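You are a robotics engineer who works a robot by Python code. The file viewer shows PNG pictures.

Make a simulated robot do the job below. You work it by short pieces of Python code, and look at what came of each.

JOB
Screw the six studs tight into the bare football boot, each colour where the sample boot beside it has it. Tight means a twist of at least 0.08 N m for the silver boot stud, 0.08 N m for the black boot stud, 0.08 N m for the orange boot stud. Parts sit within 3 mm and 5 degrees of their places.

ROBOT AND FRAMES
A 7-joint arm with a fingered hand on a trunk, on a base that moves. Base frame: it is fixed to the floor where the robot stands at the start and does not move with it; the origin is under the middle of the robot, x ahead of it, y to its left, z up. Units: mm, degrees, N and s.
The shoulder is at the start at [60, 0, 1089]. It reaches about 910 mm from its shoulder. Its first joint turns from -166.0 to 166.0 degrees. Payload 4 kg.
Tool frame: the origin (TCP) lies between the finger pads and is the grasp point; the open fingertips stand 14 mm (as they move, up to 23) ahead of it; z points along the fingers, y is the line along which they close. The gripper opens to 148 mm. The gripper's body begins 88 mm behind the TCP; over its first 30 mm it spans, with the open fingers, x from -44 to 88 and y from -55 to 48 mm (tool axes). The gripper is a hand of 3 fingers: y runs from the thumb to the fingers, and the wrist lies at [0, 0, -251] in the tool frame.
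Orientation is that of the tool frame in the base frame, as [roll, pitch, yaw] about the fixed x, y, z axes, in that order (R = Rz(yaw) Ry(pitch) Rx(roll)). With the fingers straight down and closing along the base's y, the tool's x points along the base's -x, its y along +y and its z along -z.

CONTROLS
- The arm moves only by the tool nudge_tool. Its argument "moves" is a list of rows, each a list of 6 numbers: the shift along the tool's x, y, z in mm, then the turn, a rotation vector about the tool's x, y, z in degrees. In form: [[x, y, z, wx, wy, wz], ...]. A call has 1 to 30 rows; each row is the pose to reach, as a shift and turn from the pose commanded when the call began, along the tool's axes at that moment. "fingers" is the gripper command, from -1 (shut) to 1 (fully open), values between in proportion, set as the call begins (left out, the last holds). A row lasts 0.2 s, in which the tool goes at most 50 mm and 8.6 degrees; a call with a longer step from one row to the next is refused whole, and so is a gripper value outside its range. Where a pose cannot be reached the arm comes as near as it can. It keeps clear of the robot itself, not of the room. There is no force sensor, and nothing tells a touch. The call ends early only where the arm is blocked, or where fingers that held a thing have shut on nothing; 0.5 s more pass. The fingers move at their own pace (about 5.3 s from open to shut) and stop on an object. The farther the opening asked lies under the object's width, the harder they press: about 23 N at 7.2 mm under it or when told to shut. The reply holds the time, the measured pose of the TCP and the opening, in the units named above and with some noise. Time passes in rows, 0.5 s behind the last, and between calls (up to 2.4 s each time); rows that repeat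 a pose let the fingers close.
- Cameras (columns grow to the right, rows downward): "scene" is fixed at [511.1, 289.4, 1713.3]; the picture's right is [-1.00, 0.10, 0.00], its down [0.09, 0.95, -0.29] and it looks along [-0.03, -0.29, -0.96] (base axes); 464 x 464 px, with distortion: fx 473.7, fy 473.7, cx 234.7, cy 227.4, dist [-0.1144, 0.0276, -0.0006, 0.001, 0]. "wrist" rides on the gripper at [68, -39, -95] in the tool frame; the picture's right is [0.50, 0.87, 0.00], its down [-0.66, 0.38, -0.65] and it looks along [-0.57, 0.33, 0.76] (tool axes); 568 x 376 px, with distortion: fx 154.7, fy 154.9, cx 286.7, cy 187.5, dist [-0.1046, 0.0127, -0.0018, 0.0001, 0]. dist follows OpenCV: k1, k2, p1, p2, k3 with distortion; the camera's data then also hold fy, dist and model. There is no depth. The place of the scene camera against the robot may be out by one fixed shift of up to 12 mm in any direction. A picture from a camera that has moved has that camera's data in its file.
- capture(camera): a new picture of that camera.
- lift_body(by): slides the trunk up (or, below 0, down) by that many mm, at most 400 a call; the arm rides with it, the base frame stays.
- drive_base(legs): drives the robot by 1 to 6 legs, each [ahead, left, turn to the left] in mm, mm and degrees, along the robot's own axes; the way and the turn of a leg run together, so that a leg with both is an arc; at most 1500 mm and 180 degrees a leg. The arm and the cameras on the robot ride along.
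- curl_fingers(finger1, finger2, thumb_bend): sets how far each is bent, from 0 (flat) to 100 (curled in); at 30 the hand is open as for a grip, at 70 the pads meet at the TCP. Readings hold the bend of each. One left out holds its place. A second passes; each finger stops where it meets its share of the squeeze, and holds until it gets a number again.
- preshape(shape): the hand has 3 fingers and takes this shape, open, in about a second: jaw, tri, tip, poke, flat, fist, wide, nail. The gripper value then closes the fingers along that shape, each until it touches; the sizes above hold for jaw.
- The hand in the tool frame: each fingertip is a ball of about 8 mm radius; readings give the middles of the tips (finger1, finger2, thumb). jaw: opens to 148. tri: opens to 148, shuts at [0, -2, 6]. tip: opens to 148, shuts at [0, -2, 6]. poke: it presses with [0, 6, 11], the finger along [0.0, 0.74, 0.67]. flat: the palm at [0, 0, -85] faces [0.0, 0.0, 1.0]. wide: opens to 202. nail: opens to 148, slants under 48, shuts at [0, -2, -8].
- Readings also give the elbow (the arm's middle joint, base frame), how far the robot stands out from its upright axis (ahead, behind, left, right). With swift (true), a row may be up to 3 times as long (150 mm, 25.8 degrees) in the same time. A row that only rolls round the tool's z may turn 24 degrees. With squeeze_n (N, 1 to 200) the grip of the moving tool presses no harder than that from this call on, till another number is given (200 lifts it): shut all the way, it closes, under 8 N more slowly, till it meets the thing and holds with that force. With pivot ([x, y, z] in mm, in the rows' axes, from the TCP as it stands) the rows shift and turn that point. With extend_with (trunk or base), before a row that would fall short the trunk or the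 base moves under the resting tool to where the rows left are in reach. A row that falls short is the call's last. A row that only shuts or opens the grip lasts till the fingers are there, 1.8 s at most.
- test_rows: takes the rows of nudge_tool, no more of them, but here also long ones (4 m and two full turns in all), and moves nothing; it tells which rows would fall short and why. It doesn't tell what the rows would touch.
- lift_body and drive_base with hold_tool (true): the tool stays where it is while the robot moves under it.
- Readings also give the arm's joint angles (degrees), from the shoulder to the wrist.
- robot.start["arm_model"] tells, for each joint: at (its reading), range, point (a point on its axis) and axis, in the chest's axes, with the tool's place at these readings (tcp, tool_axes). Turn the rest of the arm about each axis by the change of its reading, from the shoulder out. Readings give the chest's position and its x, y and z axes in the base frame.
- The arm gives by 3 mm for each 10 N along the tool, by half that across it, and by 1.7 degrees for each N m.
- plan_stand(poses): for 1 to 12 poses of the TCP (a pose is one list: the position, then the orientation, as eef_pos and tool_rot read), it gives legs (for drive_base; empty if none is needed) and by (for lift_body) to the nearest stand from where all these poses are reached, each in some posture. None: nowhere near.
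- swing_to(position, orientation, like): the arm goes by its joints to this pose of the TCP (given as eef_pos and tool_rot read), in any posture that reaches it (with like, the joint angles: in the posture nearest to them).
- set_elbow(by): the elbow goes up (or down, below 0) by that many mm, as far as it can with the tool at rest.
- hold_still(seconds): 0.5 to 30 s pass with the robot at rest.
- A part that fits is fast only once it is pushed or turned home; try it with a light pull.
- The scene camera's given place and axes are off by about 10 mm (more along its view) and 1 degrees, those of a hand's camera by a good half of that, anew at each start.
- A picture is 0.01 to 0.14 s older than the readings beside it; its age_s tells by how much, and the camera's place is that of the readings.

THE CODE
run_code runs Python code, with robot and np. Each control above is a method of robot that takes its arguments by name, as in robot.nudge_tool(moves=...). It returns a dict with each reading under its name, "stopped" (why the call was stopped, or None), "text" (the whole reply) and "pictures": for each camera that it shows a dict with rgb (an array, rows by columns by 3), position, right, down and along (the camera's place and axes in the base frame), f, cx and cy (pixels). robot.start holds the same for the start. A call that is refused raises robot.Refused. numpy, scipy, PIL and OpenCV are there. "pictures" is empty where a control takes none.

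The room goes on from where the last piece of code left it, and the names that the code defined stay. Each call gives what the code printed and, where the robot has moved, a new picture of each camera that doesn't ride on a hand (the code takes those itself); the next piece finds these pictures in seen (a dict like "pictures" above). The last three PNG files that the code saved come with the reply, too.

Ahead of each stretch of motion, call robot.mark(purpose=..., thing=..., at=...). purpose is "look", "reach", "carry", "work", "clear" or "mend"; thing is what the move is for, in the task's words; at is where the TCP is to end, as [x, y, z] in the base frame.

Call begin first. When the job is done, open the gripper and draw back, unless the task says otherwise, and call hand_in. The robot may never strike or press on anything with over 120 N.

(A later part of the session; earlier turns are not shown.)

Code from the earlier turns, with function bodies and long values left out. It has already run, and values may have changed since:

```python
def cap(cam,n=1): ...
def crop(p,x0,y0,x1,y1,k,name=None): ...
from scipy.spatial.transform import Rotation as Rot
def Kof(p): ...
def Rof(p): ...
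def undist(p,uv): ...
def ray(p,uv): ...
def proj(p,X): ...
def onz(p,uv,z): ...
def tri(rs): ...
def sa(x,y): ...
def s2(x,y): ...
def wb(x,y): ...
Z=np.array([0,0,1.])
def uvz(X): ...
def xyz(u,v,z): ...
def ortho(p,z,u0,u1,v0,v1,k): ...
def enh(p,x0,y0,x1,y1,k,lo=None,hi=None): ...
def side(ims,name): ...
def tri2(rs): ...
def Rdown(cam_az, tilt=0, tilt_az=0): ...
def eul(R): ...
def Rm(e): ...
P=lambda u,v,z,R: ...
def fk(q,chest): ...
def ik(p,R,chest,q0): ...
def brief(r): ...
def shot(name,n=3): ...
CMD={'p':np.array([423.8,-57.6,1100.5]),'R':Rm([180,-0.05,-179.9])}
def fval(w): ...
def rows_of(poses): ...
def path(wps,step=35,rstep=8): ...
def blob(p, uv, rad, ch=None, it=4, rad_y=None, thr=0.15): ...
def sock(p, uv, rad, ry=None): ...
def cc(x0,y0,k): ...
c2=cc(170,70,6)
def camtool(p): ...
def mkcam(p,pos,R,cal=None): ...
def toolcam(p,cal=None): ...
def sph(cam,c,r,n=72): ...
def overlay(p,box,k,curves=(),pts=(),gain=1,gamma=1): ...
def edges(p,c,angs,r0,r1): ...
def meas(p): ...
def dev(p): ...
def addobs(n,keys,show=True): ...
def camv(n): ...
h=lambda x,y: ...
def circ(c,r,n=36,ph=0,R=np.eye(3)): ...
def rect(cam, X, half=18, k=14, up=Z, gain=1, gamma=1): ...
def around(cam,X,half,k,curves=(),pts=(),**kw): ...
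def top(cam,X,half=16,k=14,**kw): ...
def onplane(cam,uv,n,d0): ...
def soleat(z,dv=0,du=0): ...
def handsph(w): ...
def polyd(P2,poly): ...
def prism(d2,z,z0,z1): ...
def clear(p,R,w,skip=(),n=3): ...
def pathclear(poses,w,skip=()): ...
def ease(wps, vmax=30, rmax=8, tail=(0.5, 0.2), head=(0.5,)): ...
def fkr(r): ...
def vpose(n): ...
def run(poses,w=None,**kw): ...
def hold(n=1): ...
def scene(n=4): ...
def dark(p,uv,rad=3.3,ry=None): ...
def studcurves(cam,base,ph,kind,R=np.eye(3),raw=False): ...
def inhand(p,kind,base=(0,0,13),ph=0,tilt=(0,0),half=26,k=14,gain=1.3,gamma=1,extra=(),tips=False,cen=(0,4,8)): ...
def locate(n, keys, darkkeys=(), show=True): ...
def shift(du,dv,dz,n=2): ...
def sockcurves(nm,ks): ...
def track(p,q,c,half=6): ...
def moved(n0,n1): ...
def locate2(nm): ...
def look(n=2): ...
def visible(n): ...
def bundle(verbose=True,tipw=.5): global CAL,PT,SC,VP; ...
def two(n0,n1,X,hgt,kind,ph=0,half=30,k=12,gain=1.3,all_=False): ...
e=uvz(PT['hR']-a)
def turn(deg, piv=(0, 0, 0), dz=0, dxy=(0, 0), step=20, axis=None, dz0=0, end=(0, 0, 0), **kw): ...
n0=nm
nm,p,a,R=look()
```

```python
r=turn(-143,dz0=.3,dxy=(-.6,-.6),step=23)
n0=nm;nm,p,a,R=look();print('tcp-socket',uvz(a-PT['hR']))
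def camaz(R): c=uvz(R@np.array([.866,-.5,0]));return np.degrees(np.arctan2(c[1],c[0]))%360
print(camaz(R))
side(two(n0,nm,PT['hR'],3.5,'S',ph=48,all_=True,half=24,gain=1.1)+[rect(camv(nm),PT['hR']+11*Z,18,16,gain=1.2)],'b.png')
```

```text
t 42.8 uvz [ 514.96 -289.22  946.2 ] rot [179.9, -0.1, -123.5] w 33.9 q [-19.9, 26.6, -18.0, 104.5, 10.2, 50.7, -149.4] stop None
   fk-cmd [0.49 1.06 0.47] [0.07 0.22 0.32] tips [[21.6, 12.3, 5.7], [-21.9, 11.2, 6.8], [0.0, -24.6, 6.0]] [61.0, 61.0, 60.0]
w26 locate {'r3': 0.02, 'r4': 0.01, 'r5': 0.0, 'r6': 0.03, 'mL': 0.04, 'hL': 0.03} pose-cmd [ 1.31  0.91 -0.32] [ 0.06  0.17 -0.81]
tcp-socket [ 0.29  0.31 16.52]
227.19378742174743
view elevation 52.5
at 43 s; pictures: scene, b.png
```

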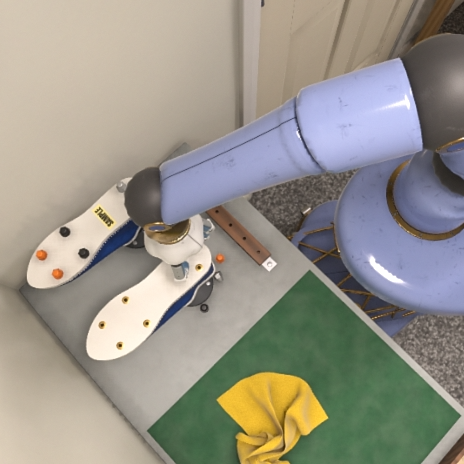

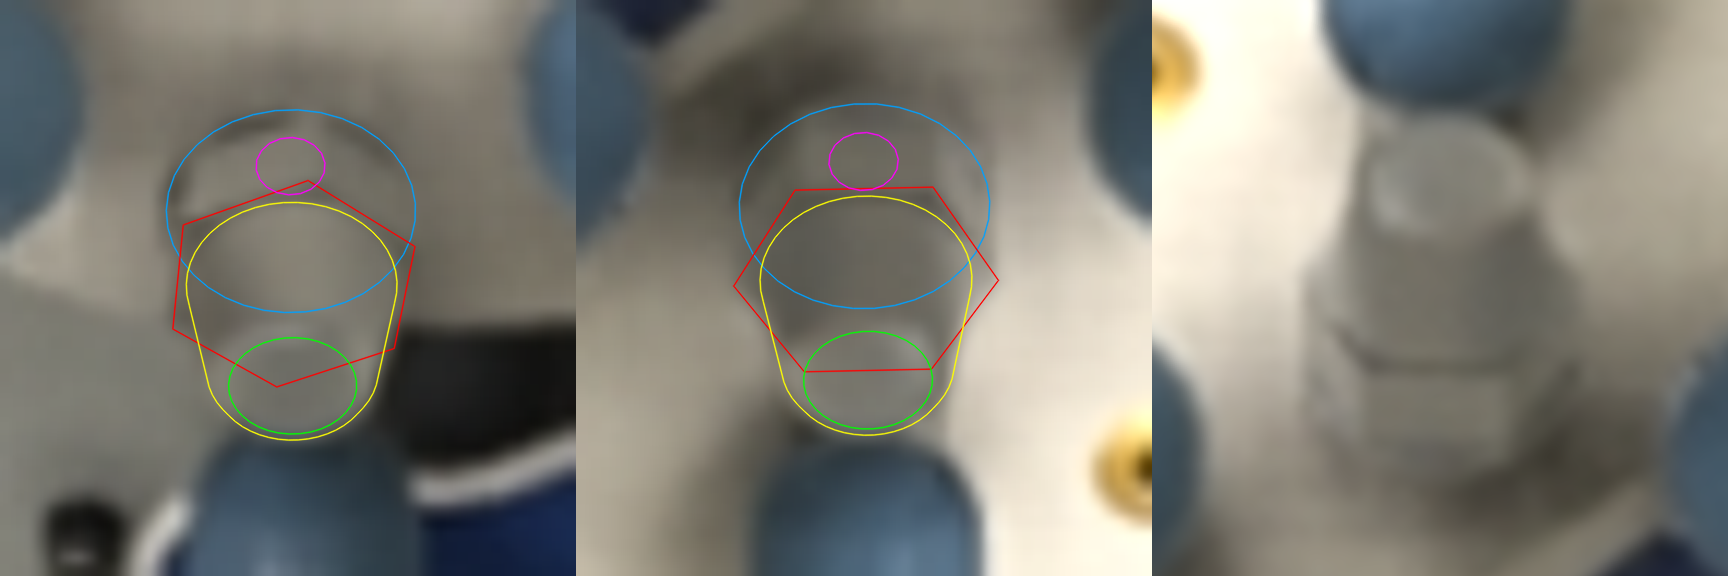

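```python
robot.mark(purpose='work',thing='silver boot stud',at=list(CMD['p']))
def curl(a=None,b=None,c=None):
    kw={k:v for k,v in(('finger1',a),('finger2',b),('thumb_bend',c)) if v is not None}
    r=robot.curl_fingers(**kw);r.pop('pictures',None);brief(r)
    print('   tips',r['fingertips'],'r',[round(float(np.hypot(*t[:2])),1) for t in r['fingertips']],r['bend']);return r
r=curl(68,68,68)
n0=nm;nm,p,a,R=look();print('tcp-socket',uvz(a-PT['hR']));moved(n0,nm)
side(two(n0,nm,PT['hR'],3.7,'S',ph=48,all_=True,half=30,gain=1.3),'a.png')
```

```text
t 44.0 uvz [ 515.08 -289.71  946.7 ] rot [180.0, -0.1, -123.7] w 12.0 q [-19.9, 26.6, -18.1, 104.4, 10.3, 50.8, -149.3] stop None
   tips [[14.2, 7.9, 6.9], [-17.8, 10.4, 8.0], [0.2, -14.6, 7.4]] r [16.2, 20.6, 14.6] [65.0, 63.0, 67.0]
w27 locate {'r3': 0.04, 'r4': 0.03, 'r5': 0.07, 'r6': 0.02, 'mL': 0.02} pose-cmd [1.12 0.58 0.18] [ 0.05  0.09 -0.16]
tcp-socket [ 0.1  -0.01 17.02]
moved {'thumbdip': [-3.26, -0.33, 0.3], 'f1dip': [2.47, 5.62, 0.52], 'studtop': [0.83, -3.87, 0.81]}
at 44 s; pictures: scene, a.png
```

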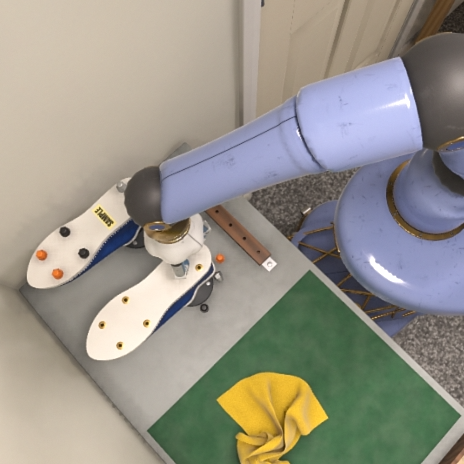

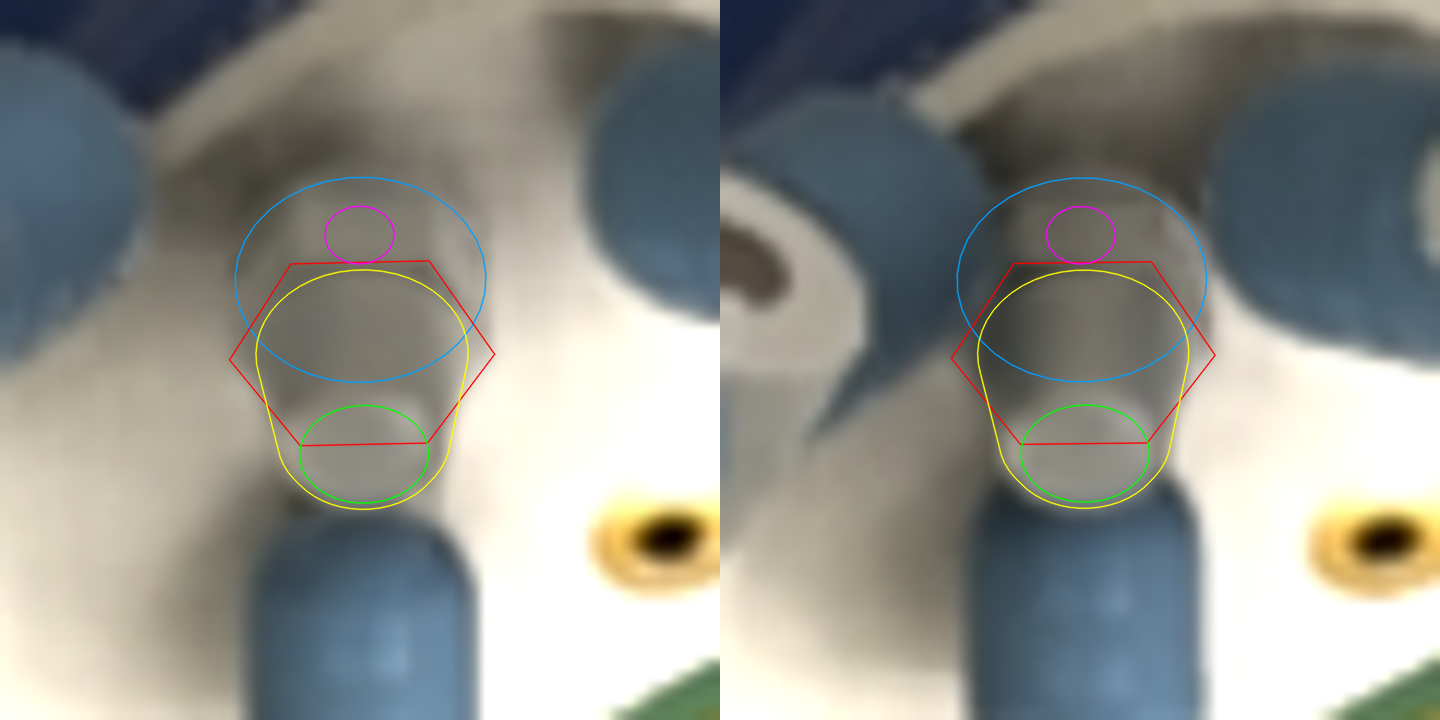

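```python
n0=nm;nm,p,a,R=look();moved(n0,nm)
side(two(n0,nm,PT['hR'],3.7,'S',ph=48,all_=True,half=30,gain=1.3),'b.png')
t=robot.test_rows(moves=[[0,0,0,0,0,0]]);print(t['text'])
```

```text
w28 locate {'r3': 0.03, 'r4': 0.03, 'r5': 0.07, 'r6': 0.03, 'mL': 0.02} pose-cmd [1.12 0.59 0.17] [ 0.05  0.09 -0.15]
moved {'thumbdip': [0.0, 0.0, 1.0], 'f1dip': [0.0, 0.0, 1.0], 'studtop': [0.0, 0.0, 1.0]}
every row is in reach
fingertips at the last pose, as now bent (base frame): [[568.0, 85.0, 940.0], [584.0, 112.0, 939.0], [595.0, 84.0, 940.0]]
at 44 s; pictures: scene, b.png
```

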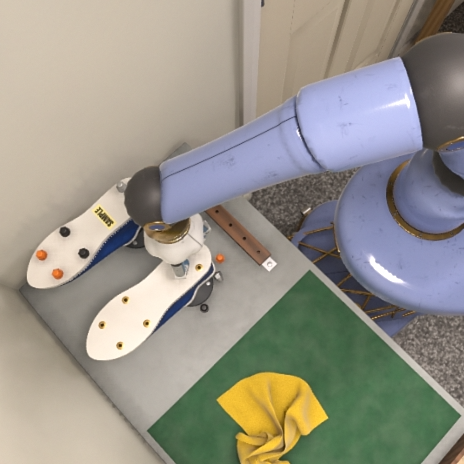

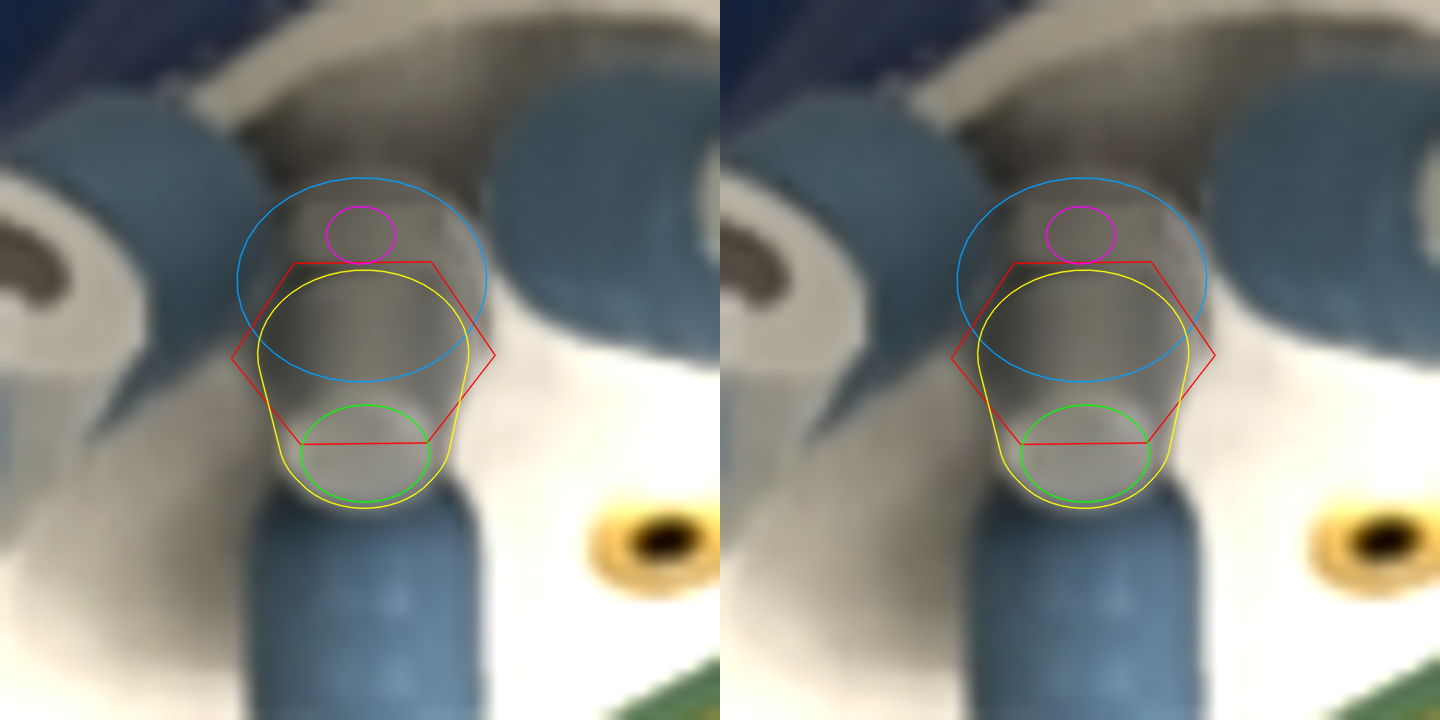

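```python
r=curl(70,72,None)
n0=nm;nm,p,a,R=look();print('tcp-socket',uvz(a-PT['hR']))
side(two(n0,nm,PT['hR'],3.7,'S',ph=48,all_=True,half=30,gain=1.3),'a.png')
```

```text
t 45.3 uvz [ 514.28 -288.95  947.2 ] rot [180.0, -0.2, -123.7] w 10.6 q [-19.9, 26.6, -18.1, 104.3, 10.3, 50.9, -149.2] stop None
   tips [[12.6, 7.8, 8.4], [-13.7, 7.6, 7.6], [0.0, -14.6, 7.1]] r [14.8, 15.7, 14.6] [65.0, 65.0, 68.0]
w29 locate {'r3': 0.04, 'r4': 0.02, 'r5': 0.06, 'r6': 0.09, 'mL': 0.04} pose-cmd [ 0.99 -0.09  0.52] [-0.01  0.14 -0.21]
tcp-socket [-0.03 -0.69 17.36]
at 45 s; pictures: scene, a.png
```

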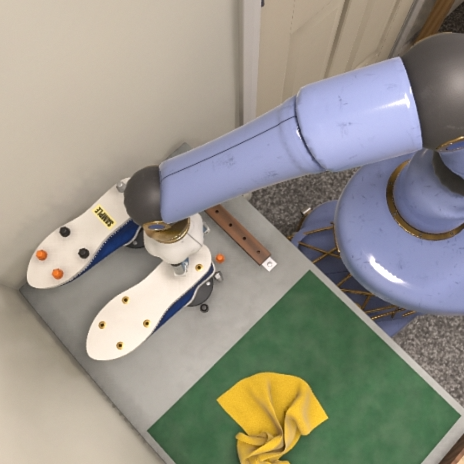

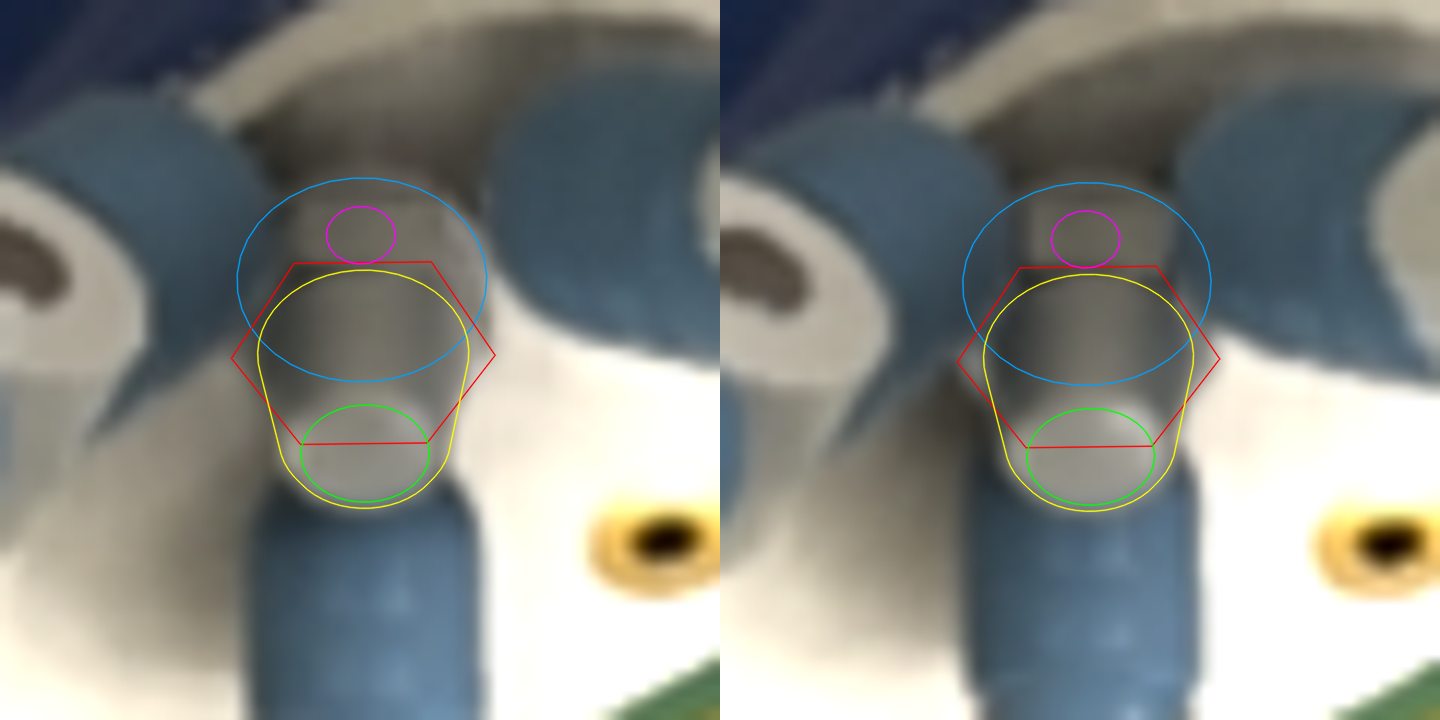

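```python
r=turn(150,dz0=-.6,dz=-.4,step=18)
n0=nm;nm,p,a,R=look();print('tcp-socket',uvz(a-PT['hR']),camaz(R))
side(two(n0,nm,PT['hR'],3.7,'S',ph=48-150,all_=True,half=30,gain=1.3),'b.png')
```

```text
t 47.8 uvz [ 513.01 -287.81  948.7 ] rot [-179.6, -0.2, 86.6] w 7.7 q [-44.9, 35.8, -52.9, 104.5, 33.9, 57.4, -18.7] stop None
   fk-cmd [0.07 1.72 2.47] [0.35 0.1  0.27] tips [[14.6, 3.4, 9.0], [-13.9, 9.2, 8.2], [0.0, -12.7, 7.0]] [65.0, 64.0, 68.0]
w30 locate {'r3': 0.06, 'r4': 0.07, 'r5': 0.07, 'r6': 0.19, 'mR': 0.04, 'hL': 0.01} pose-cmd [-0.3   1.8   1.69] [ 0.34 -0.02  0.24]
tcp-socket [-1.33  1.2  17.52] 78.23938708285024
at 48 s; pictures: scene, b.png
```

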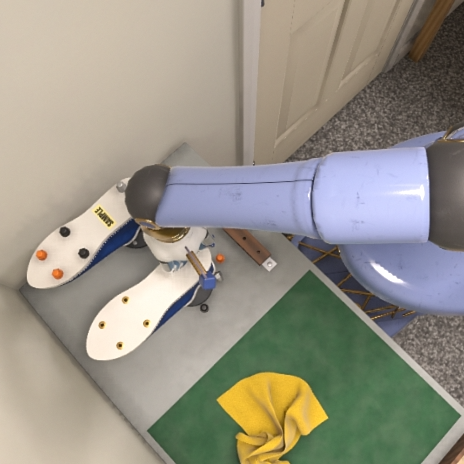

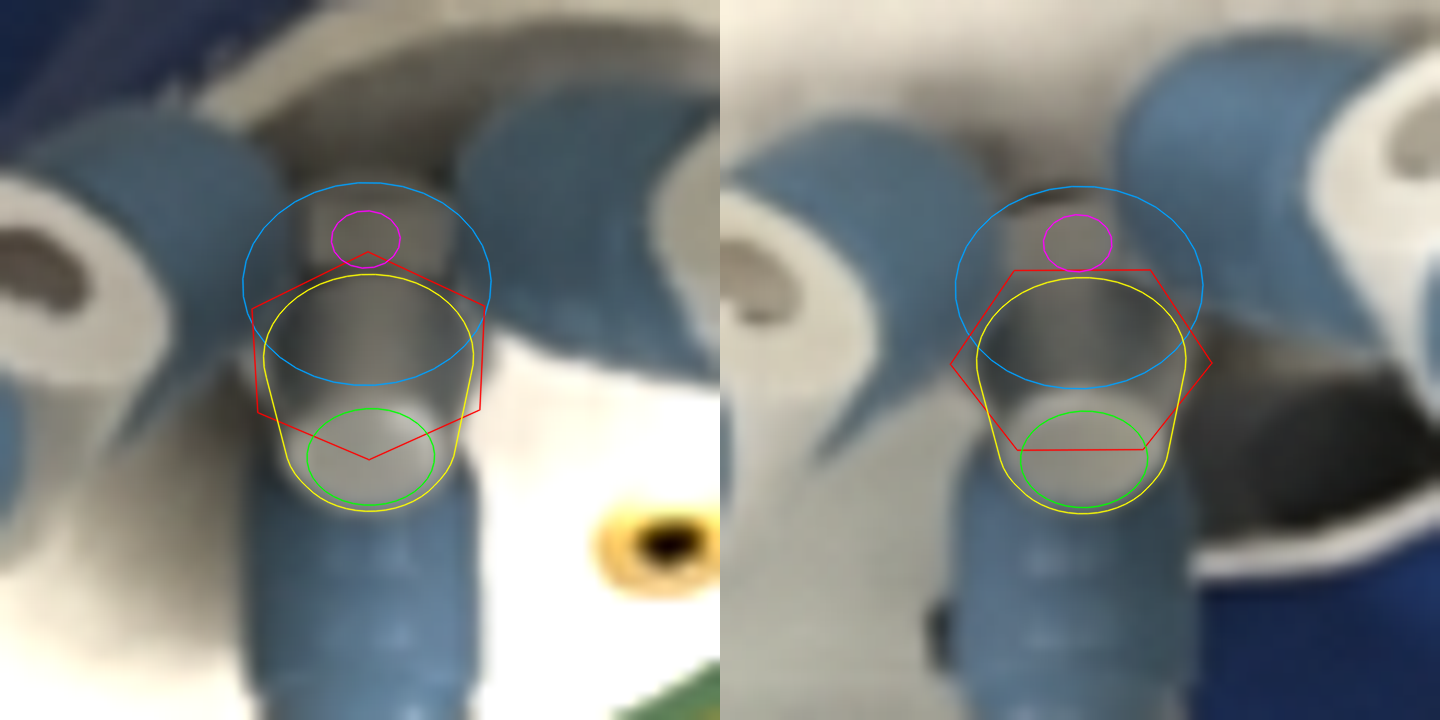

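```python
r=turn(195,dz0=.7,dz=0,dxy=(.4,-.4),step=20)
n0=nm;nm,p,a,R=look();print('tcp-socket',uvz(a-PT['hR']),camaz(R))
side(two(n0,nm,PT['hR'],3.7,'S',ph=camaz(R),all_=True,half=30,gain=1.3),'a.png')
```

```text
t 50.6 uvz [ 513.61 -291.73  947.1 ] rot [179.8, 0.1, -108.7] w 11.3 q [-58.0, 63.2, -85.9, 104.3, 64.7, 80.2, 155.5] stop None
   fk-cmd [ 0.28 -0.21  0.77] [0.19 0.02 0.15] tips [[20.0, 1.4, 10.2], [-15.4, 10.3, 8.4], [-0.5, -12.7, 6.8]] [62.0, 64.0, 68.0]
w31 locate {'r3': 0.08, 'r4': 0.04, 'r5': 0.02, 'r6': 0.05, 'hL': 0.03} pose-cmd [ 0.41 -1.02  1.02] [ 0.09 -0.09  0.12]
tcp-socket [-0.22 -2.02 17.55] 243.11971595493367
at 51 s; pictures: scene, a.png
```

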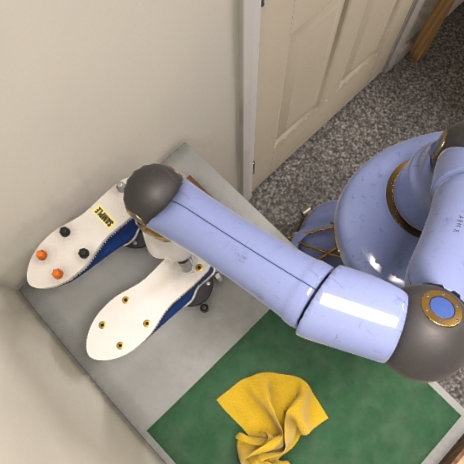

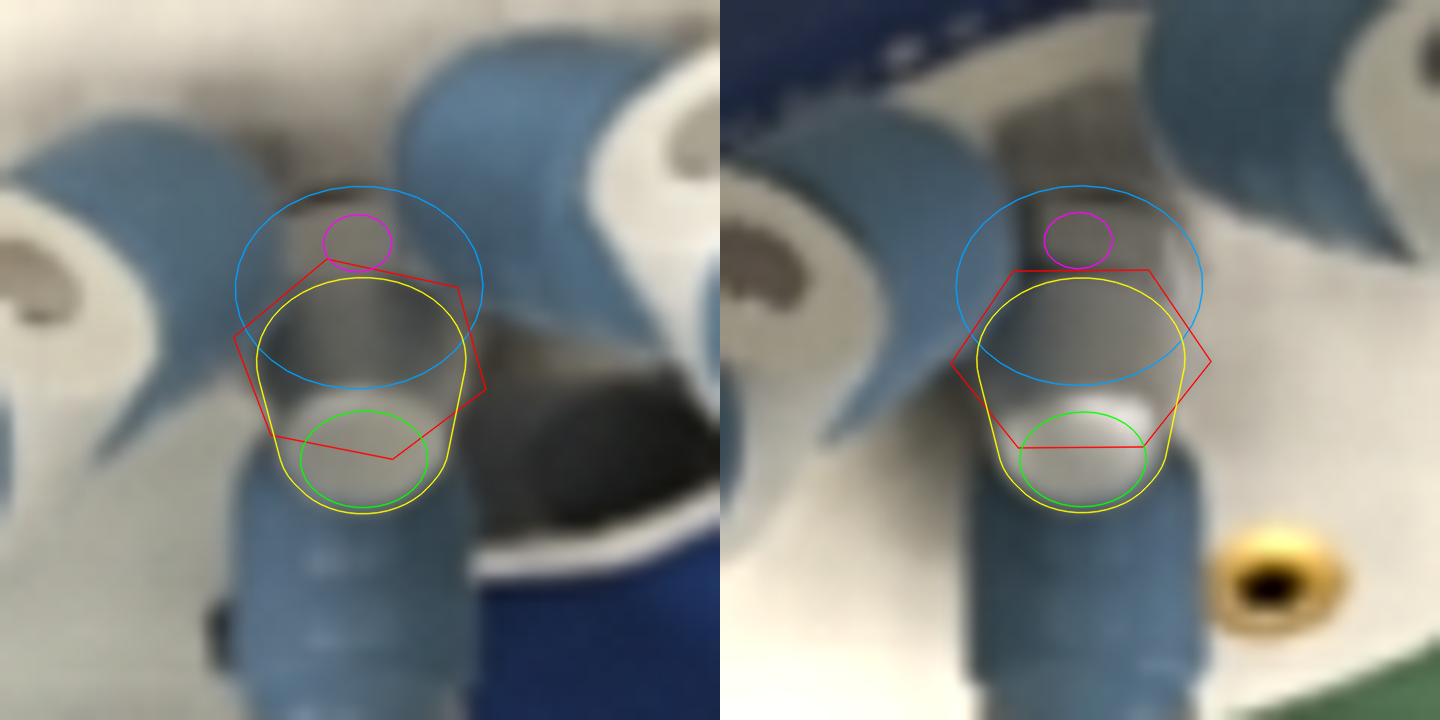

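```python
r=run(shift(0,.7,.6,1),w=31,squeeze_n=200)
r=turn(-349,dxy=(-.5,0),step=23.5)
n0=nm;nm,p,a,R=look();print('tcp-socket',uvz(a-PT['hR']),camaz(R))
side(two('w26',nm,PT['hR'],3.5,'S',ph=camaz(R),all_=True,half=24,gain=1.3),'b.png')
```

```text
t 52.1 uvz [ 514.03 -288.62  948.2 ] rot [179.9, 0.1, -108.7] w 31.2 q [-58.3, 63.1, -85.9, 104.6, 64.8, 80.1, 155.6] stop None
   meas-cmd [-0.31  0.76  0.78] fk-cmd [ 0.61  1.46 -0.01] [ 0.24 -0.12  0.09] tips [[21.1, 11.9, 6.2], [-21.1, 11.7, 5.4], [0.2, -24.2, 5.6]] chest [76.2, 49.4, 1089.4]
t 55.9 uvz [ 514.24 -288.53  946.1 ] rot [179.9, -0.3, -119.4] w 31.1 q [-20.1, 26.5, -18.2, 104.6, 10.3, 50.7, -153.3] stop None
   fk-cmd [ 0.99  2.15 -0.92] [0.06 0.2  0.17] tips [[21.1, 11.9, 6.2], [-21.1, 11.7, 5.4], [0.2, -24.2, 5.6]] [62.0, 61.0, 62.0]
w32 locate {'r3': 0.03, 'r4': 0.01, 'r5': 0.02, 'r6': 0.05, 'mL': 0.06, 'hL': 0.03} pose-cmd [ 1.17  0.76 -1.08] [ 0.04  0.15 -0.99]
tcp-socket [ 0.05  0.46 16.06] 231.01478529796748
at 56 s; pictures: scene, b.png
```

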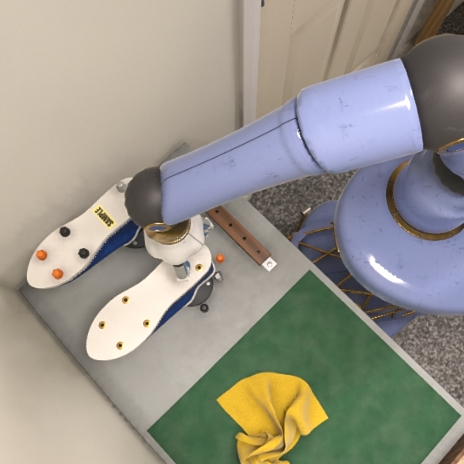

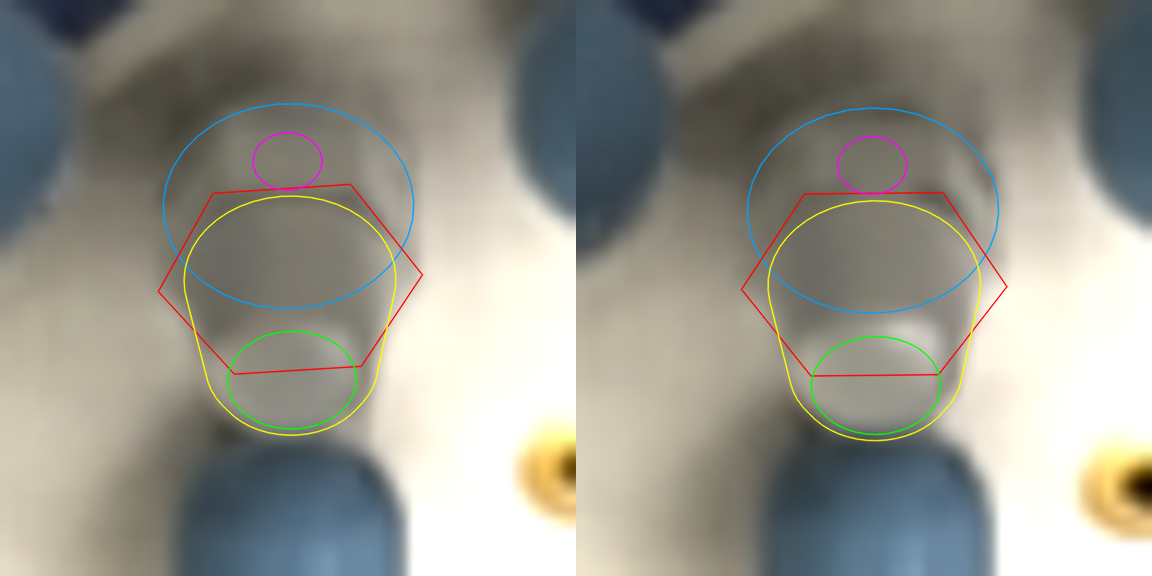

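```python
r=run(shift(0,-.3,.6,1)*5,w=0)
n0=nm;nm,p,a,R=look();print('tcp-socket',uvz(a-PT['hR']),camaz(R),r['bend'])
side(two(n0,nm,PT['hR'],2.8,'S',ph=camaz(R),all_=True,half=28,gain=1.3),'a.png')
```

```text
t 58.0 uvz [ 514.64 -287.7   945.7 ] rot [179.9, 0.0, -119.9] w 12.3 q [-20.1, 26.6, -18.3, 104.6, 10.4, 50.6, -153.1] stop None
   meas-cmd [ 0.79  1.98 -2.32] fk-cmd [ 0.91  1.68 -2.24] [ 0.05  0.18 -0.19] tips [[12.2, 7.2, 5.6], [-11.2, 7.7, 5.4], [0.0, -14.2, 6.2]] chest [76.4, 49.4, 1089.2]
w33 locate {'r3': 0.02, 'r4': 0.06, 'r5': 0.01, 'r6': 0.05, 'mL': 0.04} pose-cmd [ 1.53  0.85 -1.99] [ 0.05  0.11 -0.29]
tcp-socket [ 0.4   0.25 15.74] 231.70768226606737 [67.0, 67.0, 66.0]
at 58 s; pictures: scene, a.png
```

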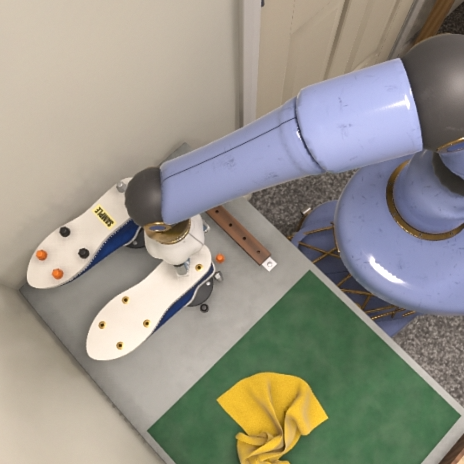

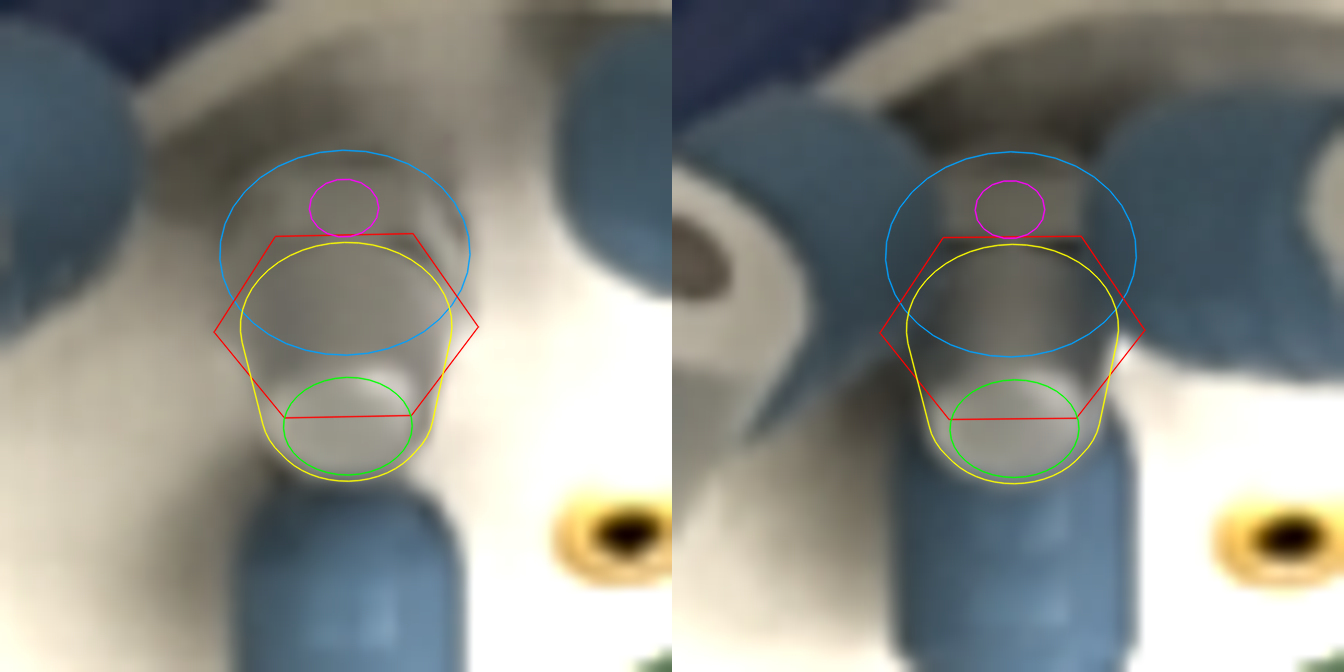

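```python
r=turn(352,dz0=-1,dz=-.6,step=22)
n0=nm;nm,p,a,R=look();print('tcp-socket',uvz(a-PT['hR']),camaz(R))
side(two(n0,nm,PT['hR'],2.8,'S',ph=camaz(R),all_=True,half=28,gain=1.3),'b.png')
```

```text
t 62.1 uvz [ 516.1  -289.87  946.1 ] rot [-179.8, 0.3, -111.9] w 11.5 q [-58.5, 63.9, -86.4, 105.0, 65.8, 80.3, 158.4] stop None
   fk-cmd [ 1.6   1.51 -1.21] [ 0.05 -0.37 -0.26] tips [[12.2, 7.2, 5.6], [-11.2, 7.7, 5.4], [0.6, -11.9, 6.8]] [67.0, 67.0, 67.0]
w34 locate {'r3': 0.03, 'r4': 0.03, 'r5': 0.06, 'r6': 0.03, 'hL': 0.02} pose-cmd [ 1.68  0.38 -0.96] [-0.04 -0.25  0.13]
tcp-socket [ 0.55 -0.22 15.18] 240.12598171140263
at 62 s; pictures: scene, b.png
```

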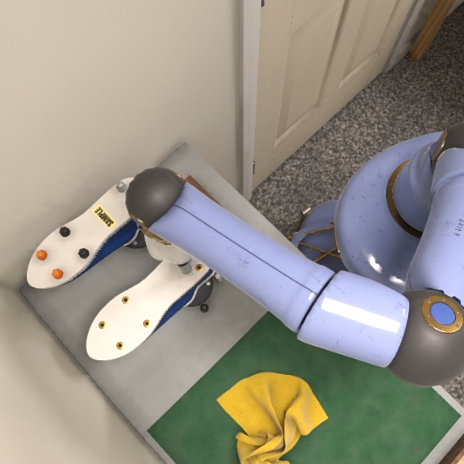

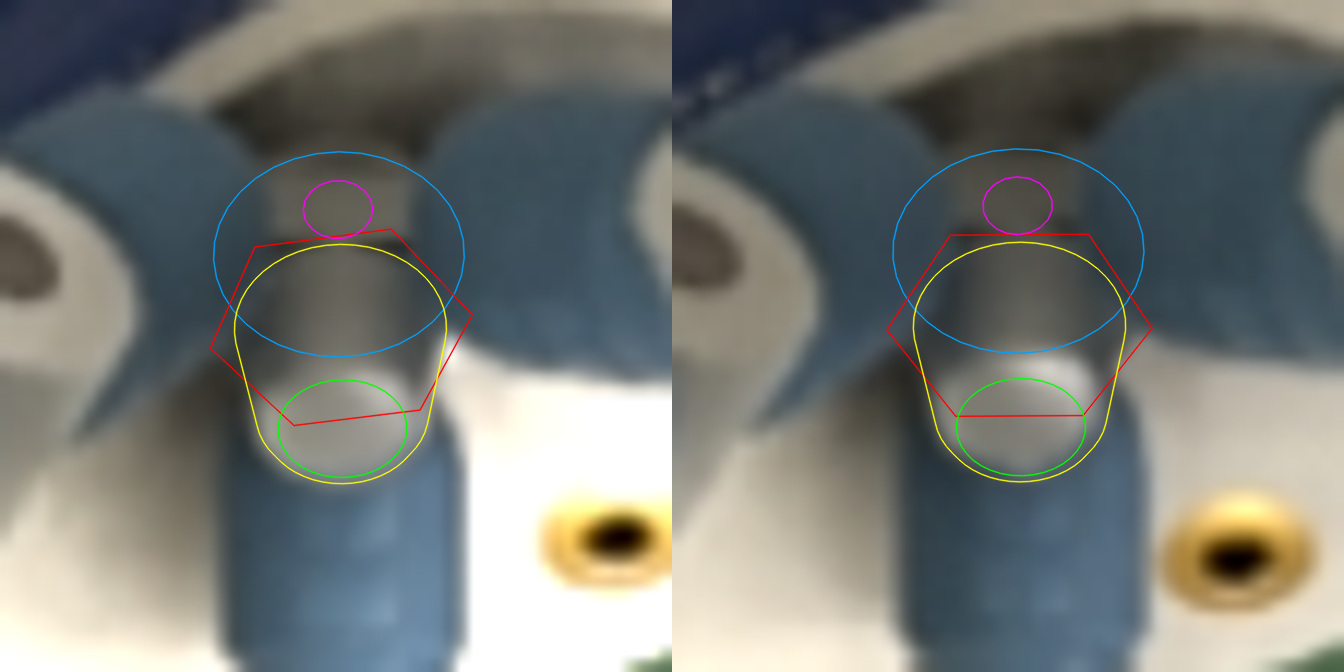

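```python
def turn(deg,piv=(0,0,0),dz=0,dxy=(0,0),step=20,axis=None,dz0=0,end=(0,0,0),w=None,wait=1,**kw):
    # clockwise (seen from above) about an axis through the tool point piv, easing in and out; w: opening set first
    A=abs(deg)
    if A>40 and step>8.4:
        n=int(np.ceil((A-24)/step));st=np.r_[8,8,np.full(n,(A-24)/n),8]
    else: n=max(2,int(np.ceil(A/min(step,8.4))));st=np.full(n,A/n)
    p0,R0=CMD['p'].copy(),CMD['R'].copy();piv=np.array(piv,float);c=p0+R0@piv;poses=[];rows=[]
    ax=np.array([0,0,1.]) if axis is None else R0.T@axis
    if w is not None: kw['fingers']=fval(w);rows+=[[0.]*6]*wait
    for i,f in enumerate(np.cumsum(st)/A):
        g=min(1,(i+1)/2);R=R0@Rot.from_rotvec(ax*deg*f,degrees=True).as_matrix();d=xyz(dxy[0]*g,dxy[1]*g,dz*f+dz0*g)
        if i==len(st)-1:d=d+xyz(*end)
        poses.append((c+d-R@piv,R));rows.append([float(t) for t in np.r_[R0.T@d,ax*deg*f]])
    if np.any(piv):kw['pivot']=[float(t) for t in piv]
    r=robot.nudge_tool(moves=rows,**kw)
    CMD['p'],CMD['R']=poses[-1];r['cmd']=(CMD['p'].copy(),CMD['R'].copy());r.pop('pictures',None);brief(r);a,R=fkr(r)
    print('   fk-cmd',uvz(a-CMD['p']),uvz(Rot.from_matrix(R@CMD['R'].T).as_rotvec(degrees=True)),'tips',r['fingertips'],r['bend'])
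    if r['stopped']:print(r['text']);raise RuntimeError('stopped')
    return r
r=turn(-358,w=28,dz0=.5,step=23.9)
n0,p,a,R=look();e=uvz(a-PT['hR']);print('tcp-socket',e,camaz(R))
ims=two(n0,n0,PT['hR'],1.6,'S',ph=camaz(R),all_=True,half=28,gain=1.3)[:1]
if e[2]>15.2 and np.hypot(*e[:2])<1.5:
    r=turn(358,w=0,wait=2,dz0=-.6,dz=-.6,dxy=-.5*e[:2],step=22.5)
    nm,p,a,R=look();print('tcp-socket',uvz(a-PT['hR']),camaz(R))
    ims+=two(nm,nm,PT['hR'],.4,'S',ph=camaz(R),all_=True,half=28,gain=1.3)[:1]
side(ims,'a.png')
```

```text
t 67.0 uvz [ 514.69 -291.18  947.4 ] rot [-180.0, 0.3, -113.4] w 29.0 q [-19.3, 26.3, -17.7, 104.7, 10.4, 50.4, -159.7] stop None
   fk-cmd [0.58 0.06 0.35] [ 0.12 -0.27  0.13] tips [[18.8, 11.3, 6.0], [-19.1, 11.3, 5.5], [0.3, -21.6, 6.0]] [63.0, 62.0, 62.0]
w35 locate {'r3': 0.04, 'r4': 0.02, 'r5': 0.03, 'r6': 0.09, 'mL': 0.06, 'hL': 0.03} pose-cmd [ 0.89 -0.38  0.03] [ 0.02 -0.06  0.  ]
tcp-socket [-0.24 -0.98 16.67] 238.00238335755753
t 72.2 uvz [ 514.83 -288.74  948.6 ] rot [-179.9, 0.1, -112.0] w 15.4 q [-58.6, 64.1, -87.1, 104.8, 65.6, 80.9, 158.5] stop None
   fk-cmd [-0.03  0.48  3.57] [-0.13 -0.2  -0.36] tips [[10.1, 3.5, 4.1], [-9.2, 5.9, 4.1], [-0.4, -10.7, 4.3]] [70.0, 70.0, 66.0]
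w36 locate {'r3': 0.04, 'r4': 0.05, 'r5': 0.02, 'r6': 0.07} pose-cmd [0.77 0.54 3.38] [ 0.02 -0.26  0.83]
tcp-socket [-0.23  0.44 18.82] 240.82732233788929
at 72 s; pictures: scene, a.png
```

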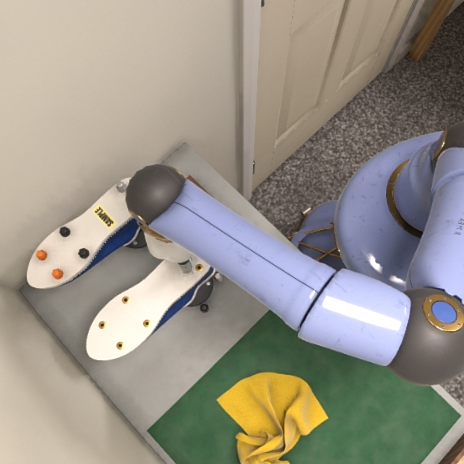

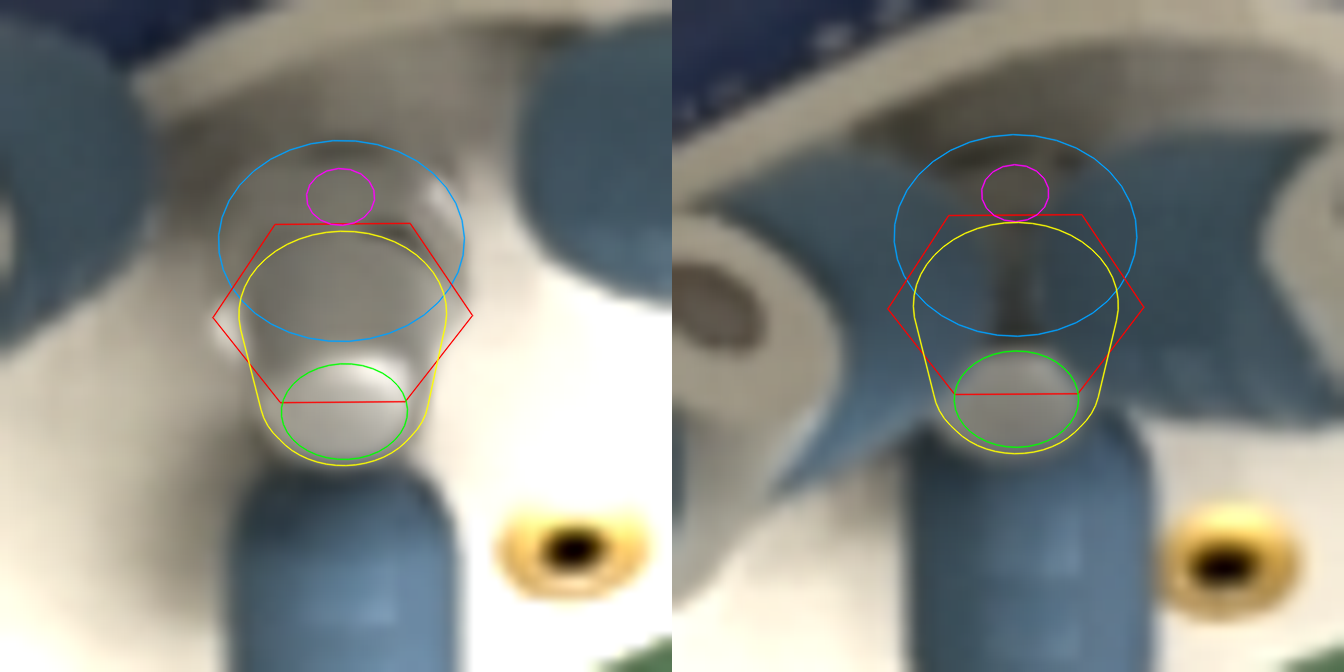

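```python
r=turn(-150,w=28,dz0=0,step=23.9)
nm,p,a,R=look();e=uvz(a-PT['hR']);print('tcp-socket',e,camaz(R))
# sample's left heel stud, triangulated by its top
X,e_=tri([ray(camv('w7'),h(293,213)),ray(camv('w13'),h(270,75)),ray(camv('w2'),c2(325,978)),ray(SC,s2(622,298)),ray(camv('w14'),h(236,73))]);print(uvz(X),e_)
sL=X*[1,1,0]+PT['hR'][2]*Z
ims=[around(camv(n),sL+9*Z,28,9,studcurves(camv(n),sL,0,'S'),gain=1.1) for n in('w7','w13')]
ims+=[around(camv(nm),PT['hR']+9*Z,21,12,studcurves(camv(nm),PT['hR'],0,'S'),gain=1.3)]
side(ims,'a.png')
side([rect(camv('w7'),sL+9*Z,16,18),rect(camv(nm),PT['hR']+9*Z,16,18,gain=1.3),rect(camv('w35'),PT['hR']+9*Z,16,18,gain=1.3)],'b.png')
```

```text
t 75.2 uvz [ 513.29 -287.78  945.7 ] rot [179.9, 0.0, 38.6] w 27.7 q [-51.5, 42.1, -63.8, 105.0, 43.1, 61.5, 22.4] stop None
   fk-cmd [-0.93  0.49  0.26] [0.   0.12 0.27] tips [[19.2, 10.6, 5.9], [-19.1, 10.9, 6.5], [-0.1, -22.6, 6.4]] [62.0, 62.0, 62.0]
w37 locate {'r1': 0.06, 'r6': 0.05, 'hL': 0.02} pose-cmd [ 0.02  1.29 -0.17] [-0.03  0.05 -0.08]
tcp-socket [-0.98  1.18 15.27] 29.922786584373192
[ 511.31 -415.69  947.39] [0.4, 0.7, 0.5, 2.4, 1.4]
view elevation 49.5
view elevation 52.5
view elevation 52.5
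at 75 s; pictures: scene, a.png, b.png
```

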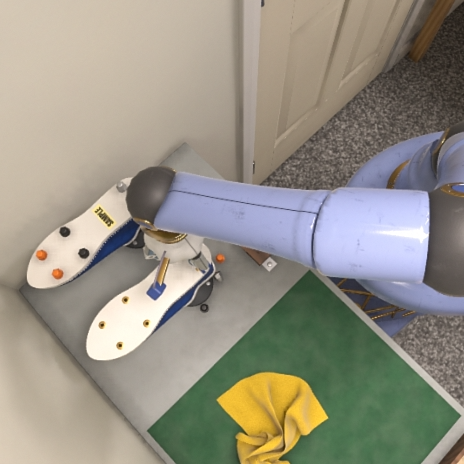

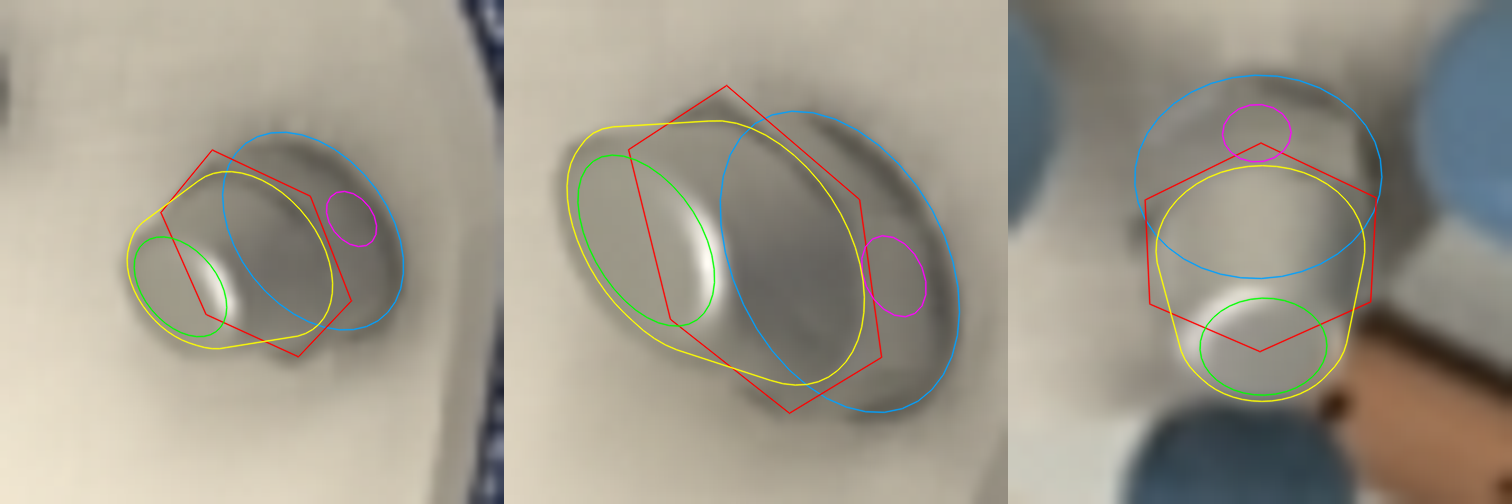

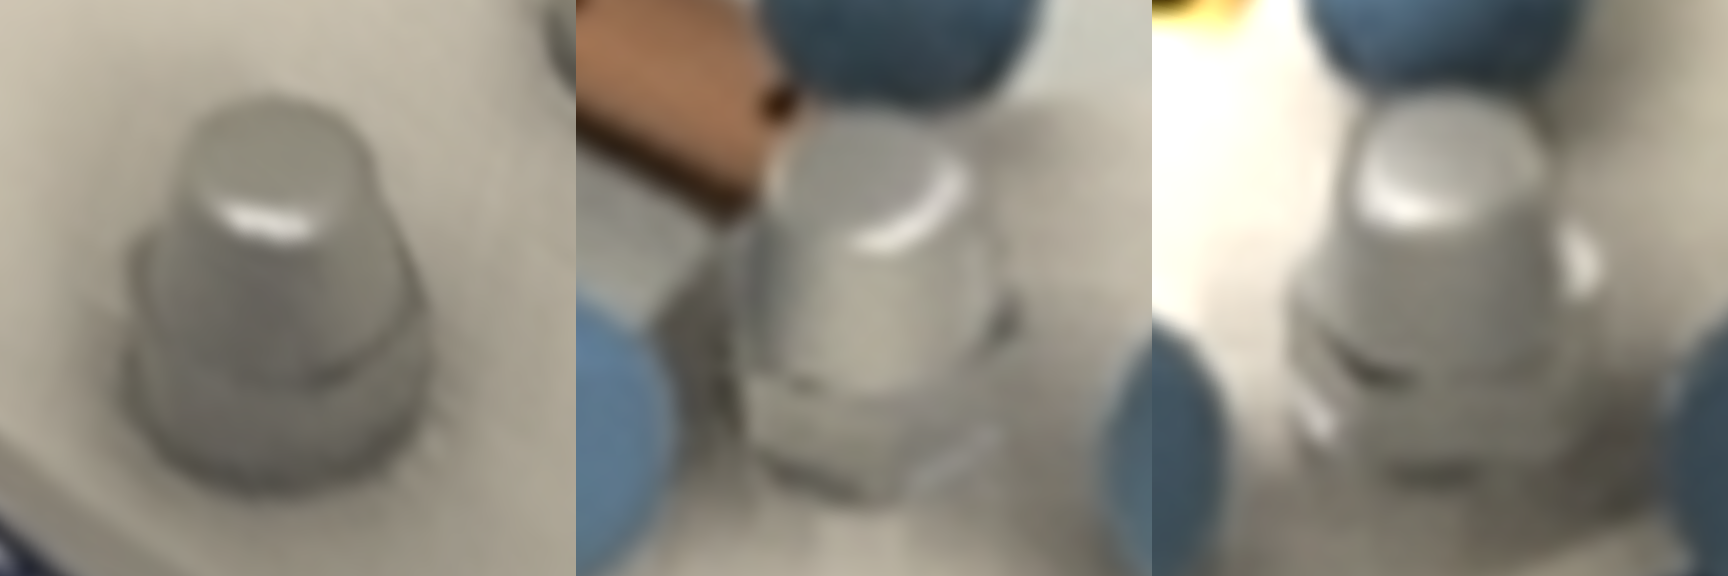

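```python
r=turn(-41,dxy=(.6,-.8),dz0=-.3)
n0,p,a,R=look();e=uvz(a-PT['hR']);print('tcp-socket',e,camaz(R))
r=run(hold(4),w=0)
n1,p,a,R=look();e=uvz(a-PT['hR']);print('tcp-socket',e,camaz(R))
r=turn(24,step=6)
n2,p,a,R=look();e=uvz(a-PT['hR']);print('tcp-socket',e,camaz(R))
side([around(camv(n),PT['hR']+9*Z,25,11,studcurves(camv(n),PT['hR'],9,'S')[:2],gain=1.4) for n in(n0,n1,n2)],'a.png')
side([around(camv(n),PT['hR']+9*Z,25,11,gain=1.4) for n in(n0,n1,n2)],'b.png')
```

```text
t 76.5 uvz [ 514.78 -288.32  944.8 ] rot [179.9, 0.0, 79.7] w 27.6 q [-47.0, 37.6, -55.8, 104.6, 36.6, 57.8, -13.5] stop None
   fk-cmd [1.47 0.76 0.  ] [-0.06 -0.07  0.34] tips [[19.2, 10.6, 5.9], [-19.1, 10.9, 6.5], [-0.1, -22.6, 6.4]] [63.0, 62.0, 62.0]
w38 locate {'r4': 0.07, 'r5': 0.07, 'r6': 0.17, 'hL': 0.08, 'mR': 0.05} pose-cmd [ 1.67  1.78 -0.36] [-0.04 -0.08  0.2 ]
tcp-socket [ 1.27  0.88 14.78] 71.19911736245513
t 78.2 uvz [ 514.55 -288.13  944.7 ] rot [-180.0, 0.0, 79.5] w 12.1 q [-47.0, 37.7, -55.8, 104.6, 36.6, 57.9, -13.3] stop None
   meas-cmd [-0.02  1.85 -0.72] fk-cmd [ 0.93  1.16 -0.59] [0.01 0.08 0.14] tips [[11.0, 5.5, 5.2], [-13.3, 8.1, 5.4], [-0.2, -14.0, 6.1]] chest [77.0, 48.4, 1088.8]
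w39 locate {'r3': 0.53, 'r4': 0.1, 'r5': 0.13, 'r6': 0.07, 'hL': 0.02, 'mR': 0.01} pose-cmd [ 1.14  2.02 -0.35] [-0.08 -0.02 -0.02]
tcp-socket [ 0.73  1.11 14.79] 70.97753394613513
t 79.4 uvz [ 514.36 -288.37  944.6 ] rot [-179.7, 0.1, 55.2] w 12.0 q [-49.2, 40.2, -60.0, 104.5, 40.4, 60.1, 8.0] stop None
   fk-cmd [ 0.65  1.18 -0.67] [ 0.34  0.09 -0.15] tips [[12.2, 5.8, 5.1], [-12.2, 8.8, 6.2], [0.3, -13.2, 5.9]] [68.0, 67.0, 67.0]
w40 locate {'r2': 0.06, 'r6': 0.03, 'hL': 0.02} pose-cmd [ 0.85  1.49 -0.98] [0.27 0.09 0.71]
tcp-socket [ 0.45  0.58 14.15] 47.71147940120007
at 79 s; pictures: scene, a.png, b.png
```

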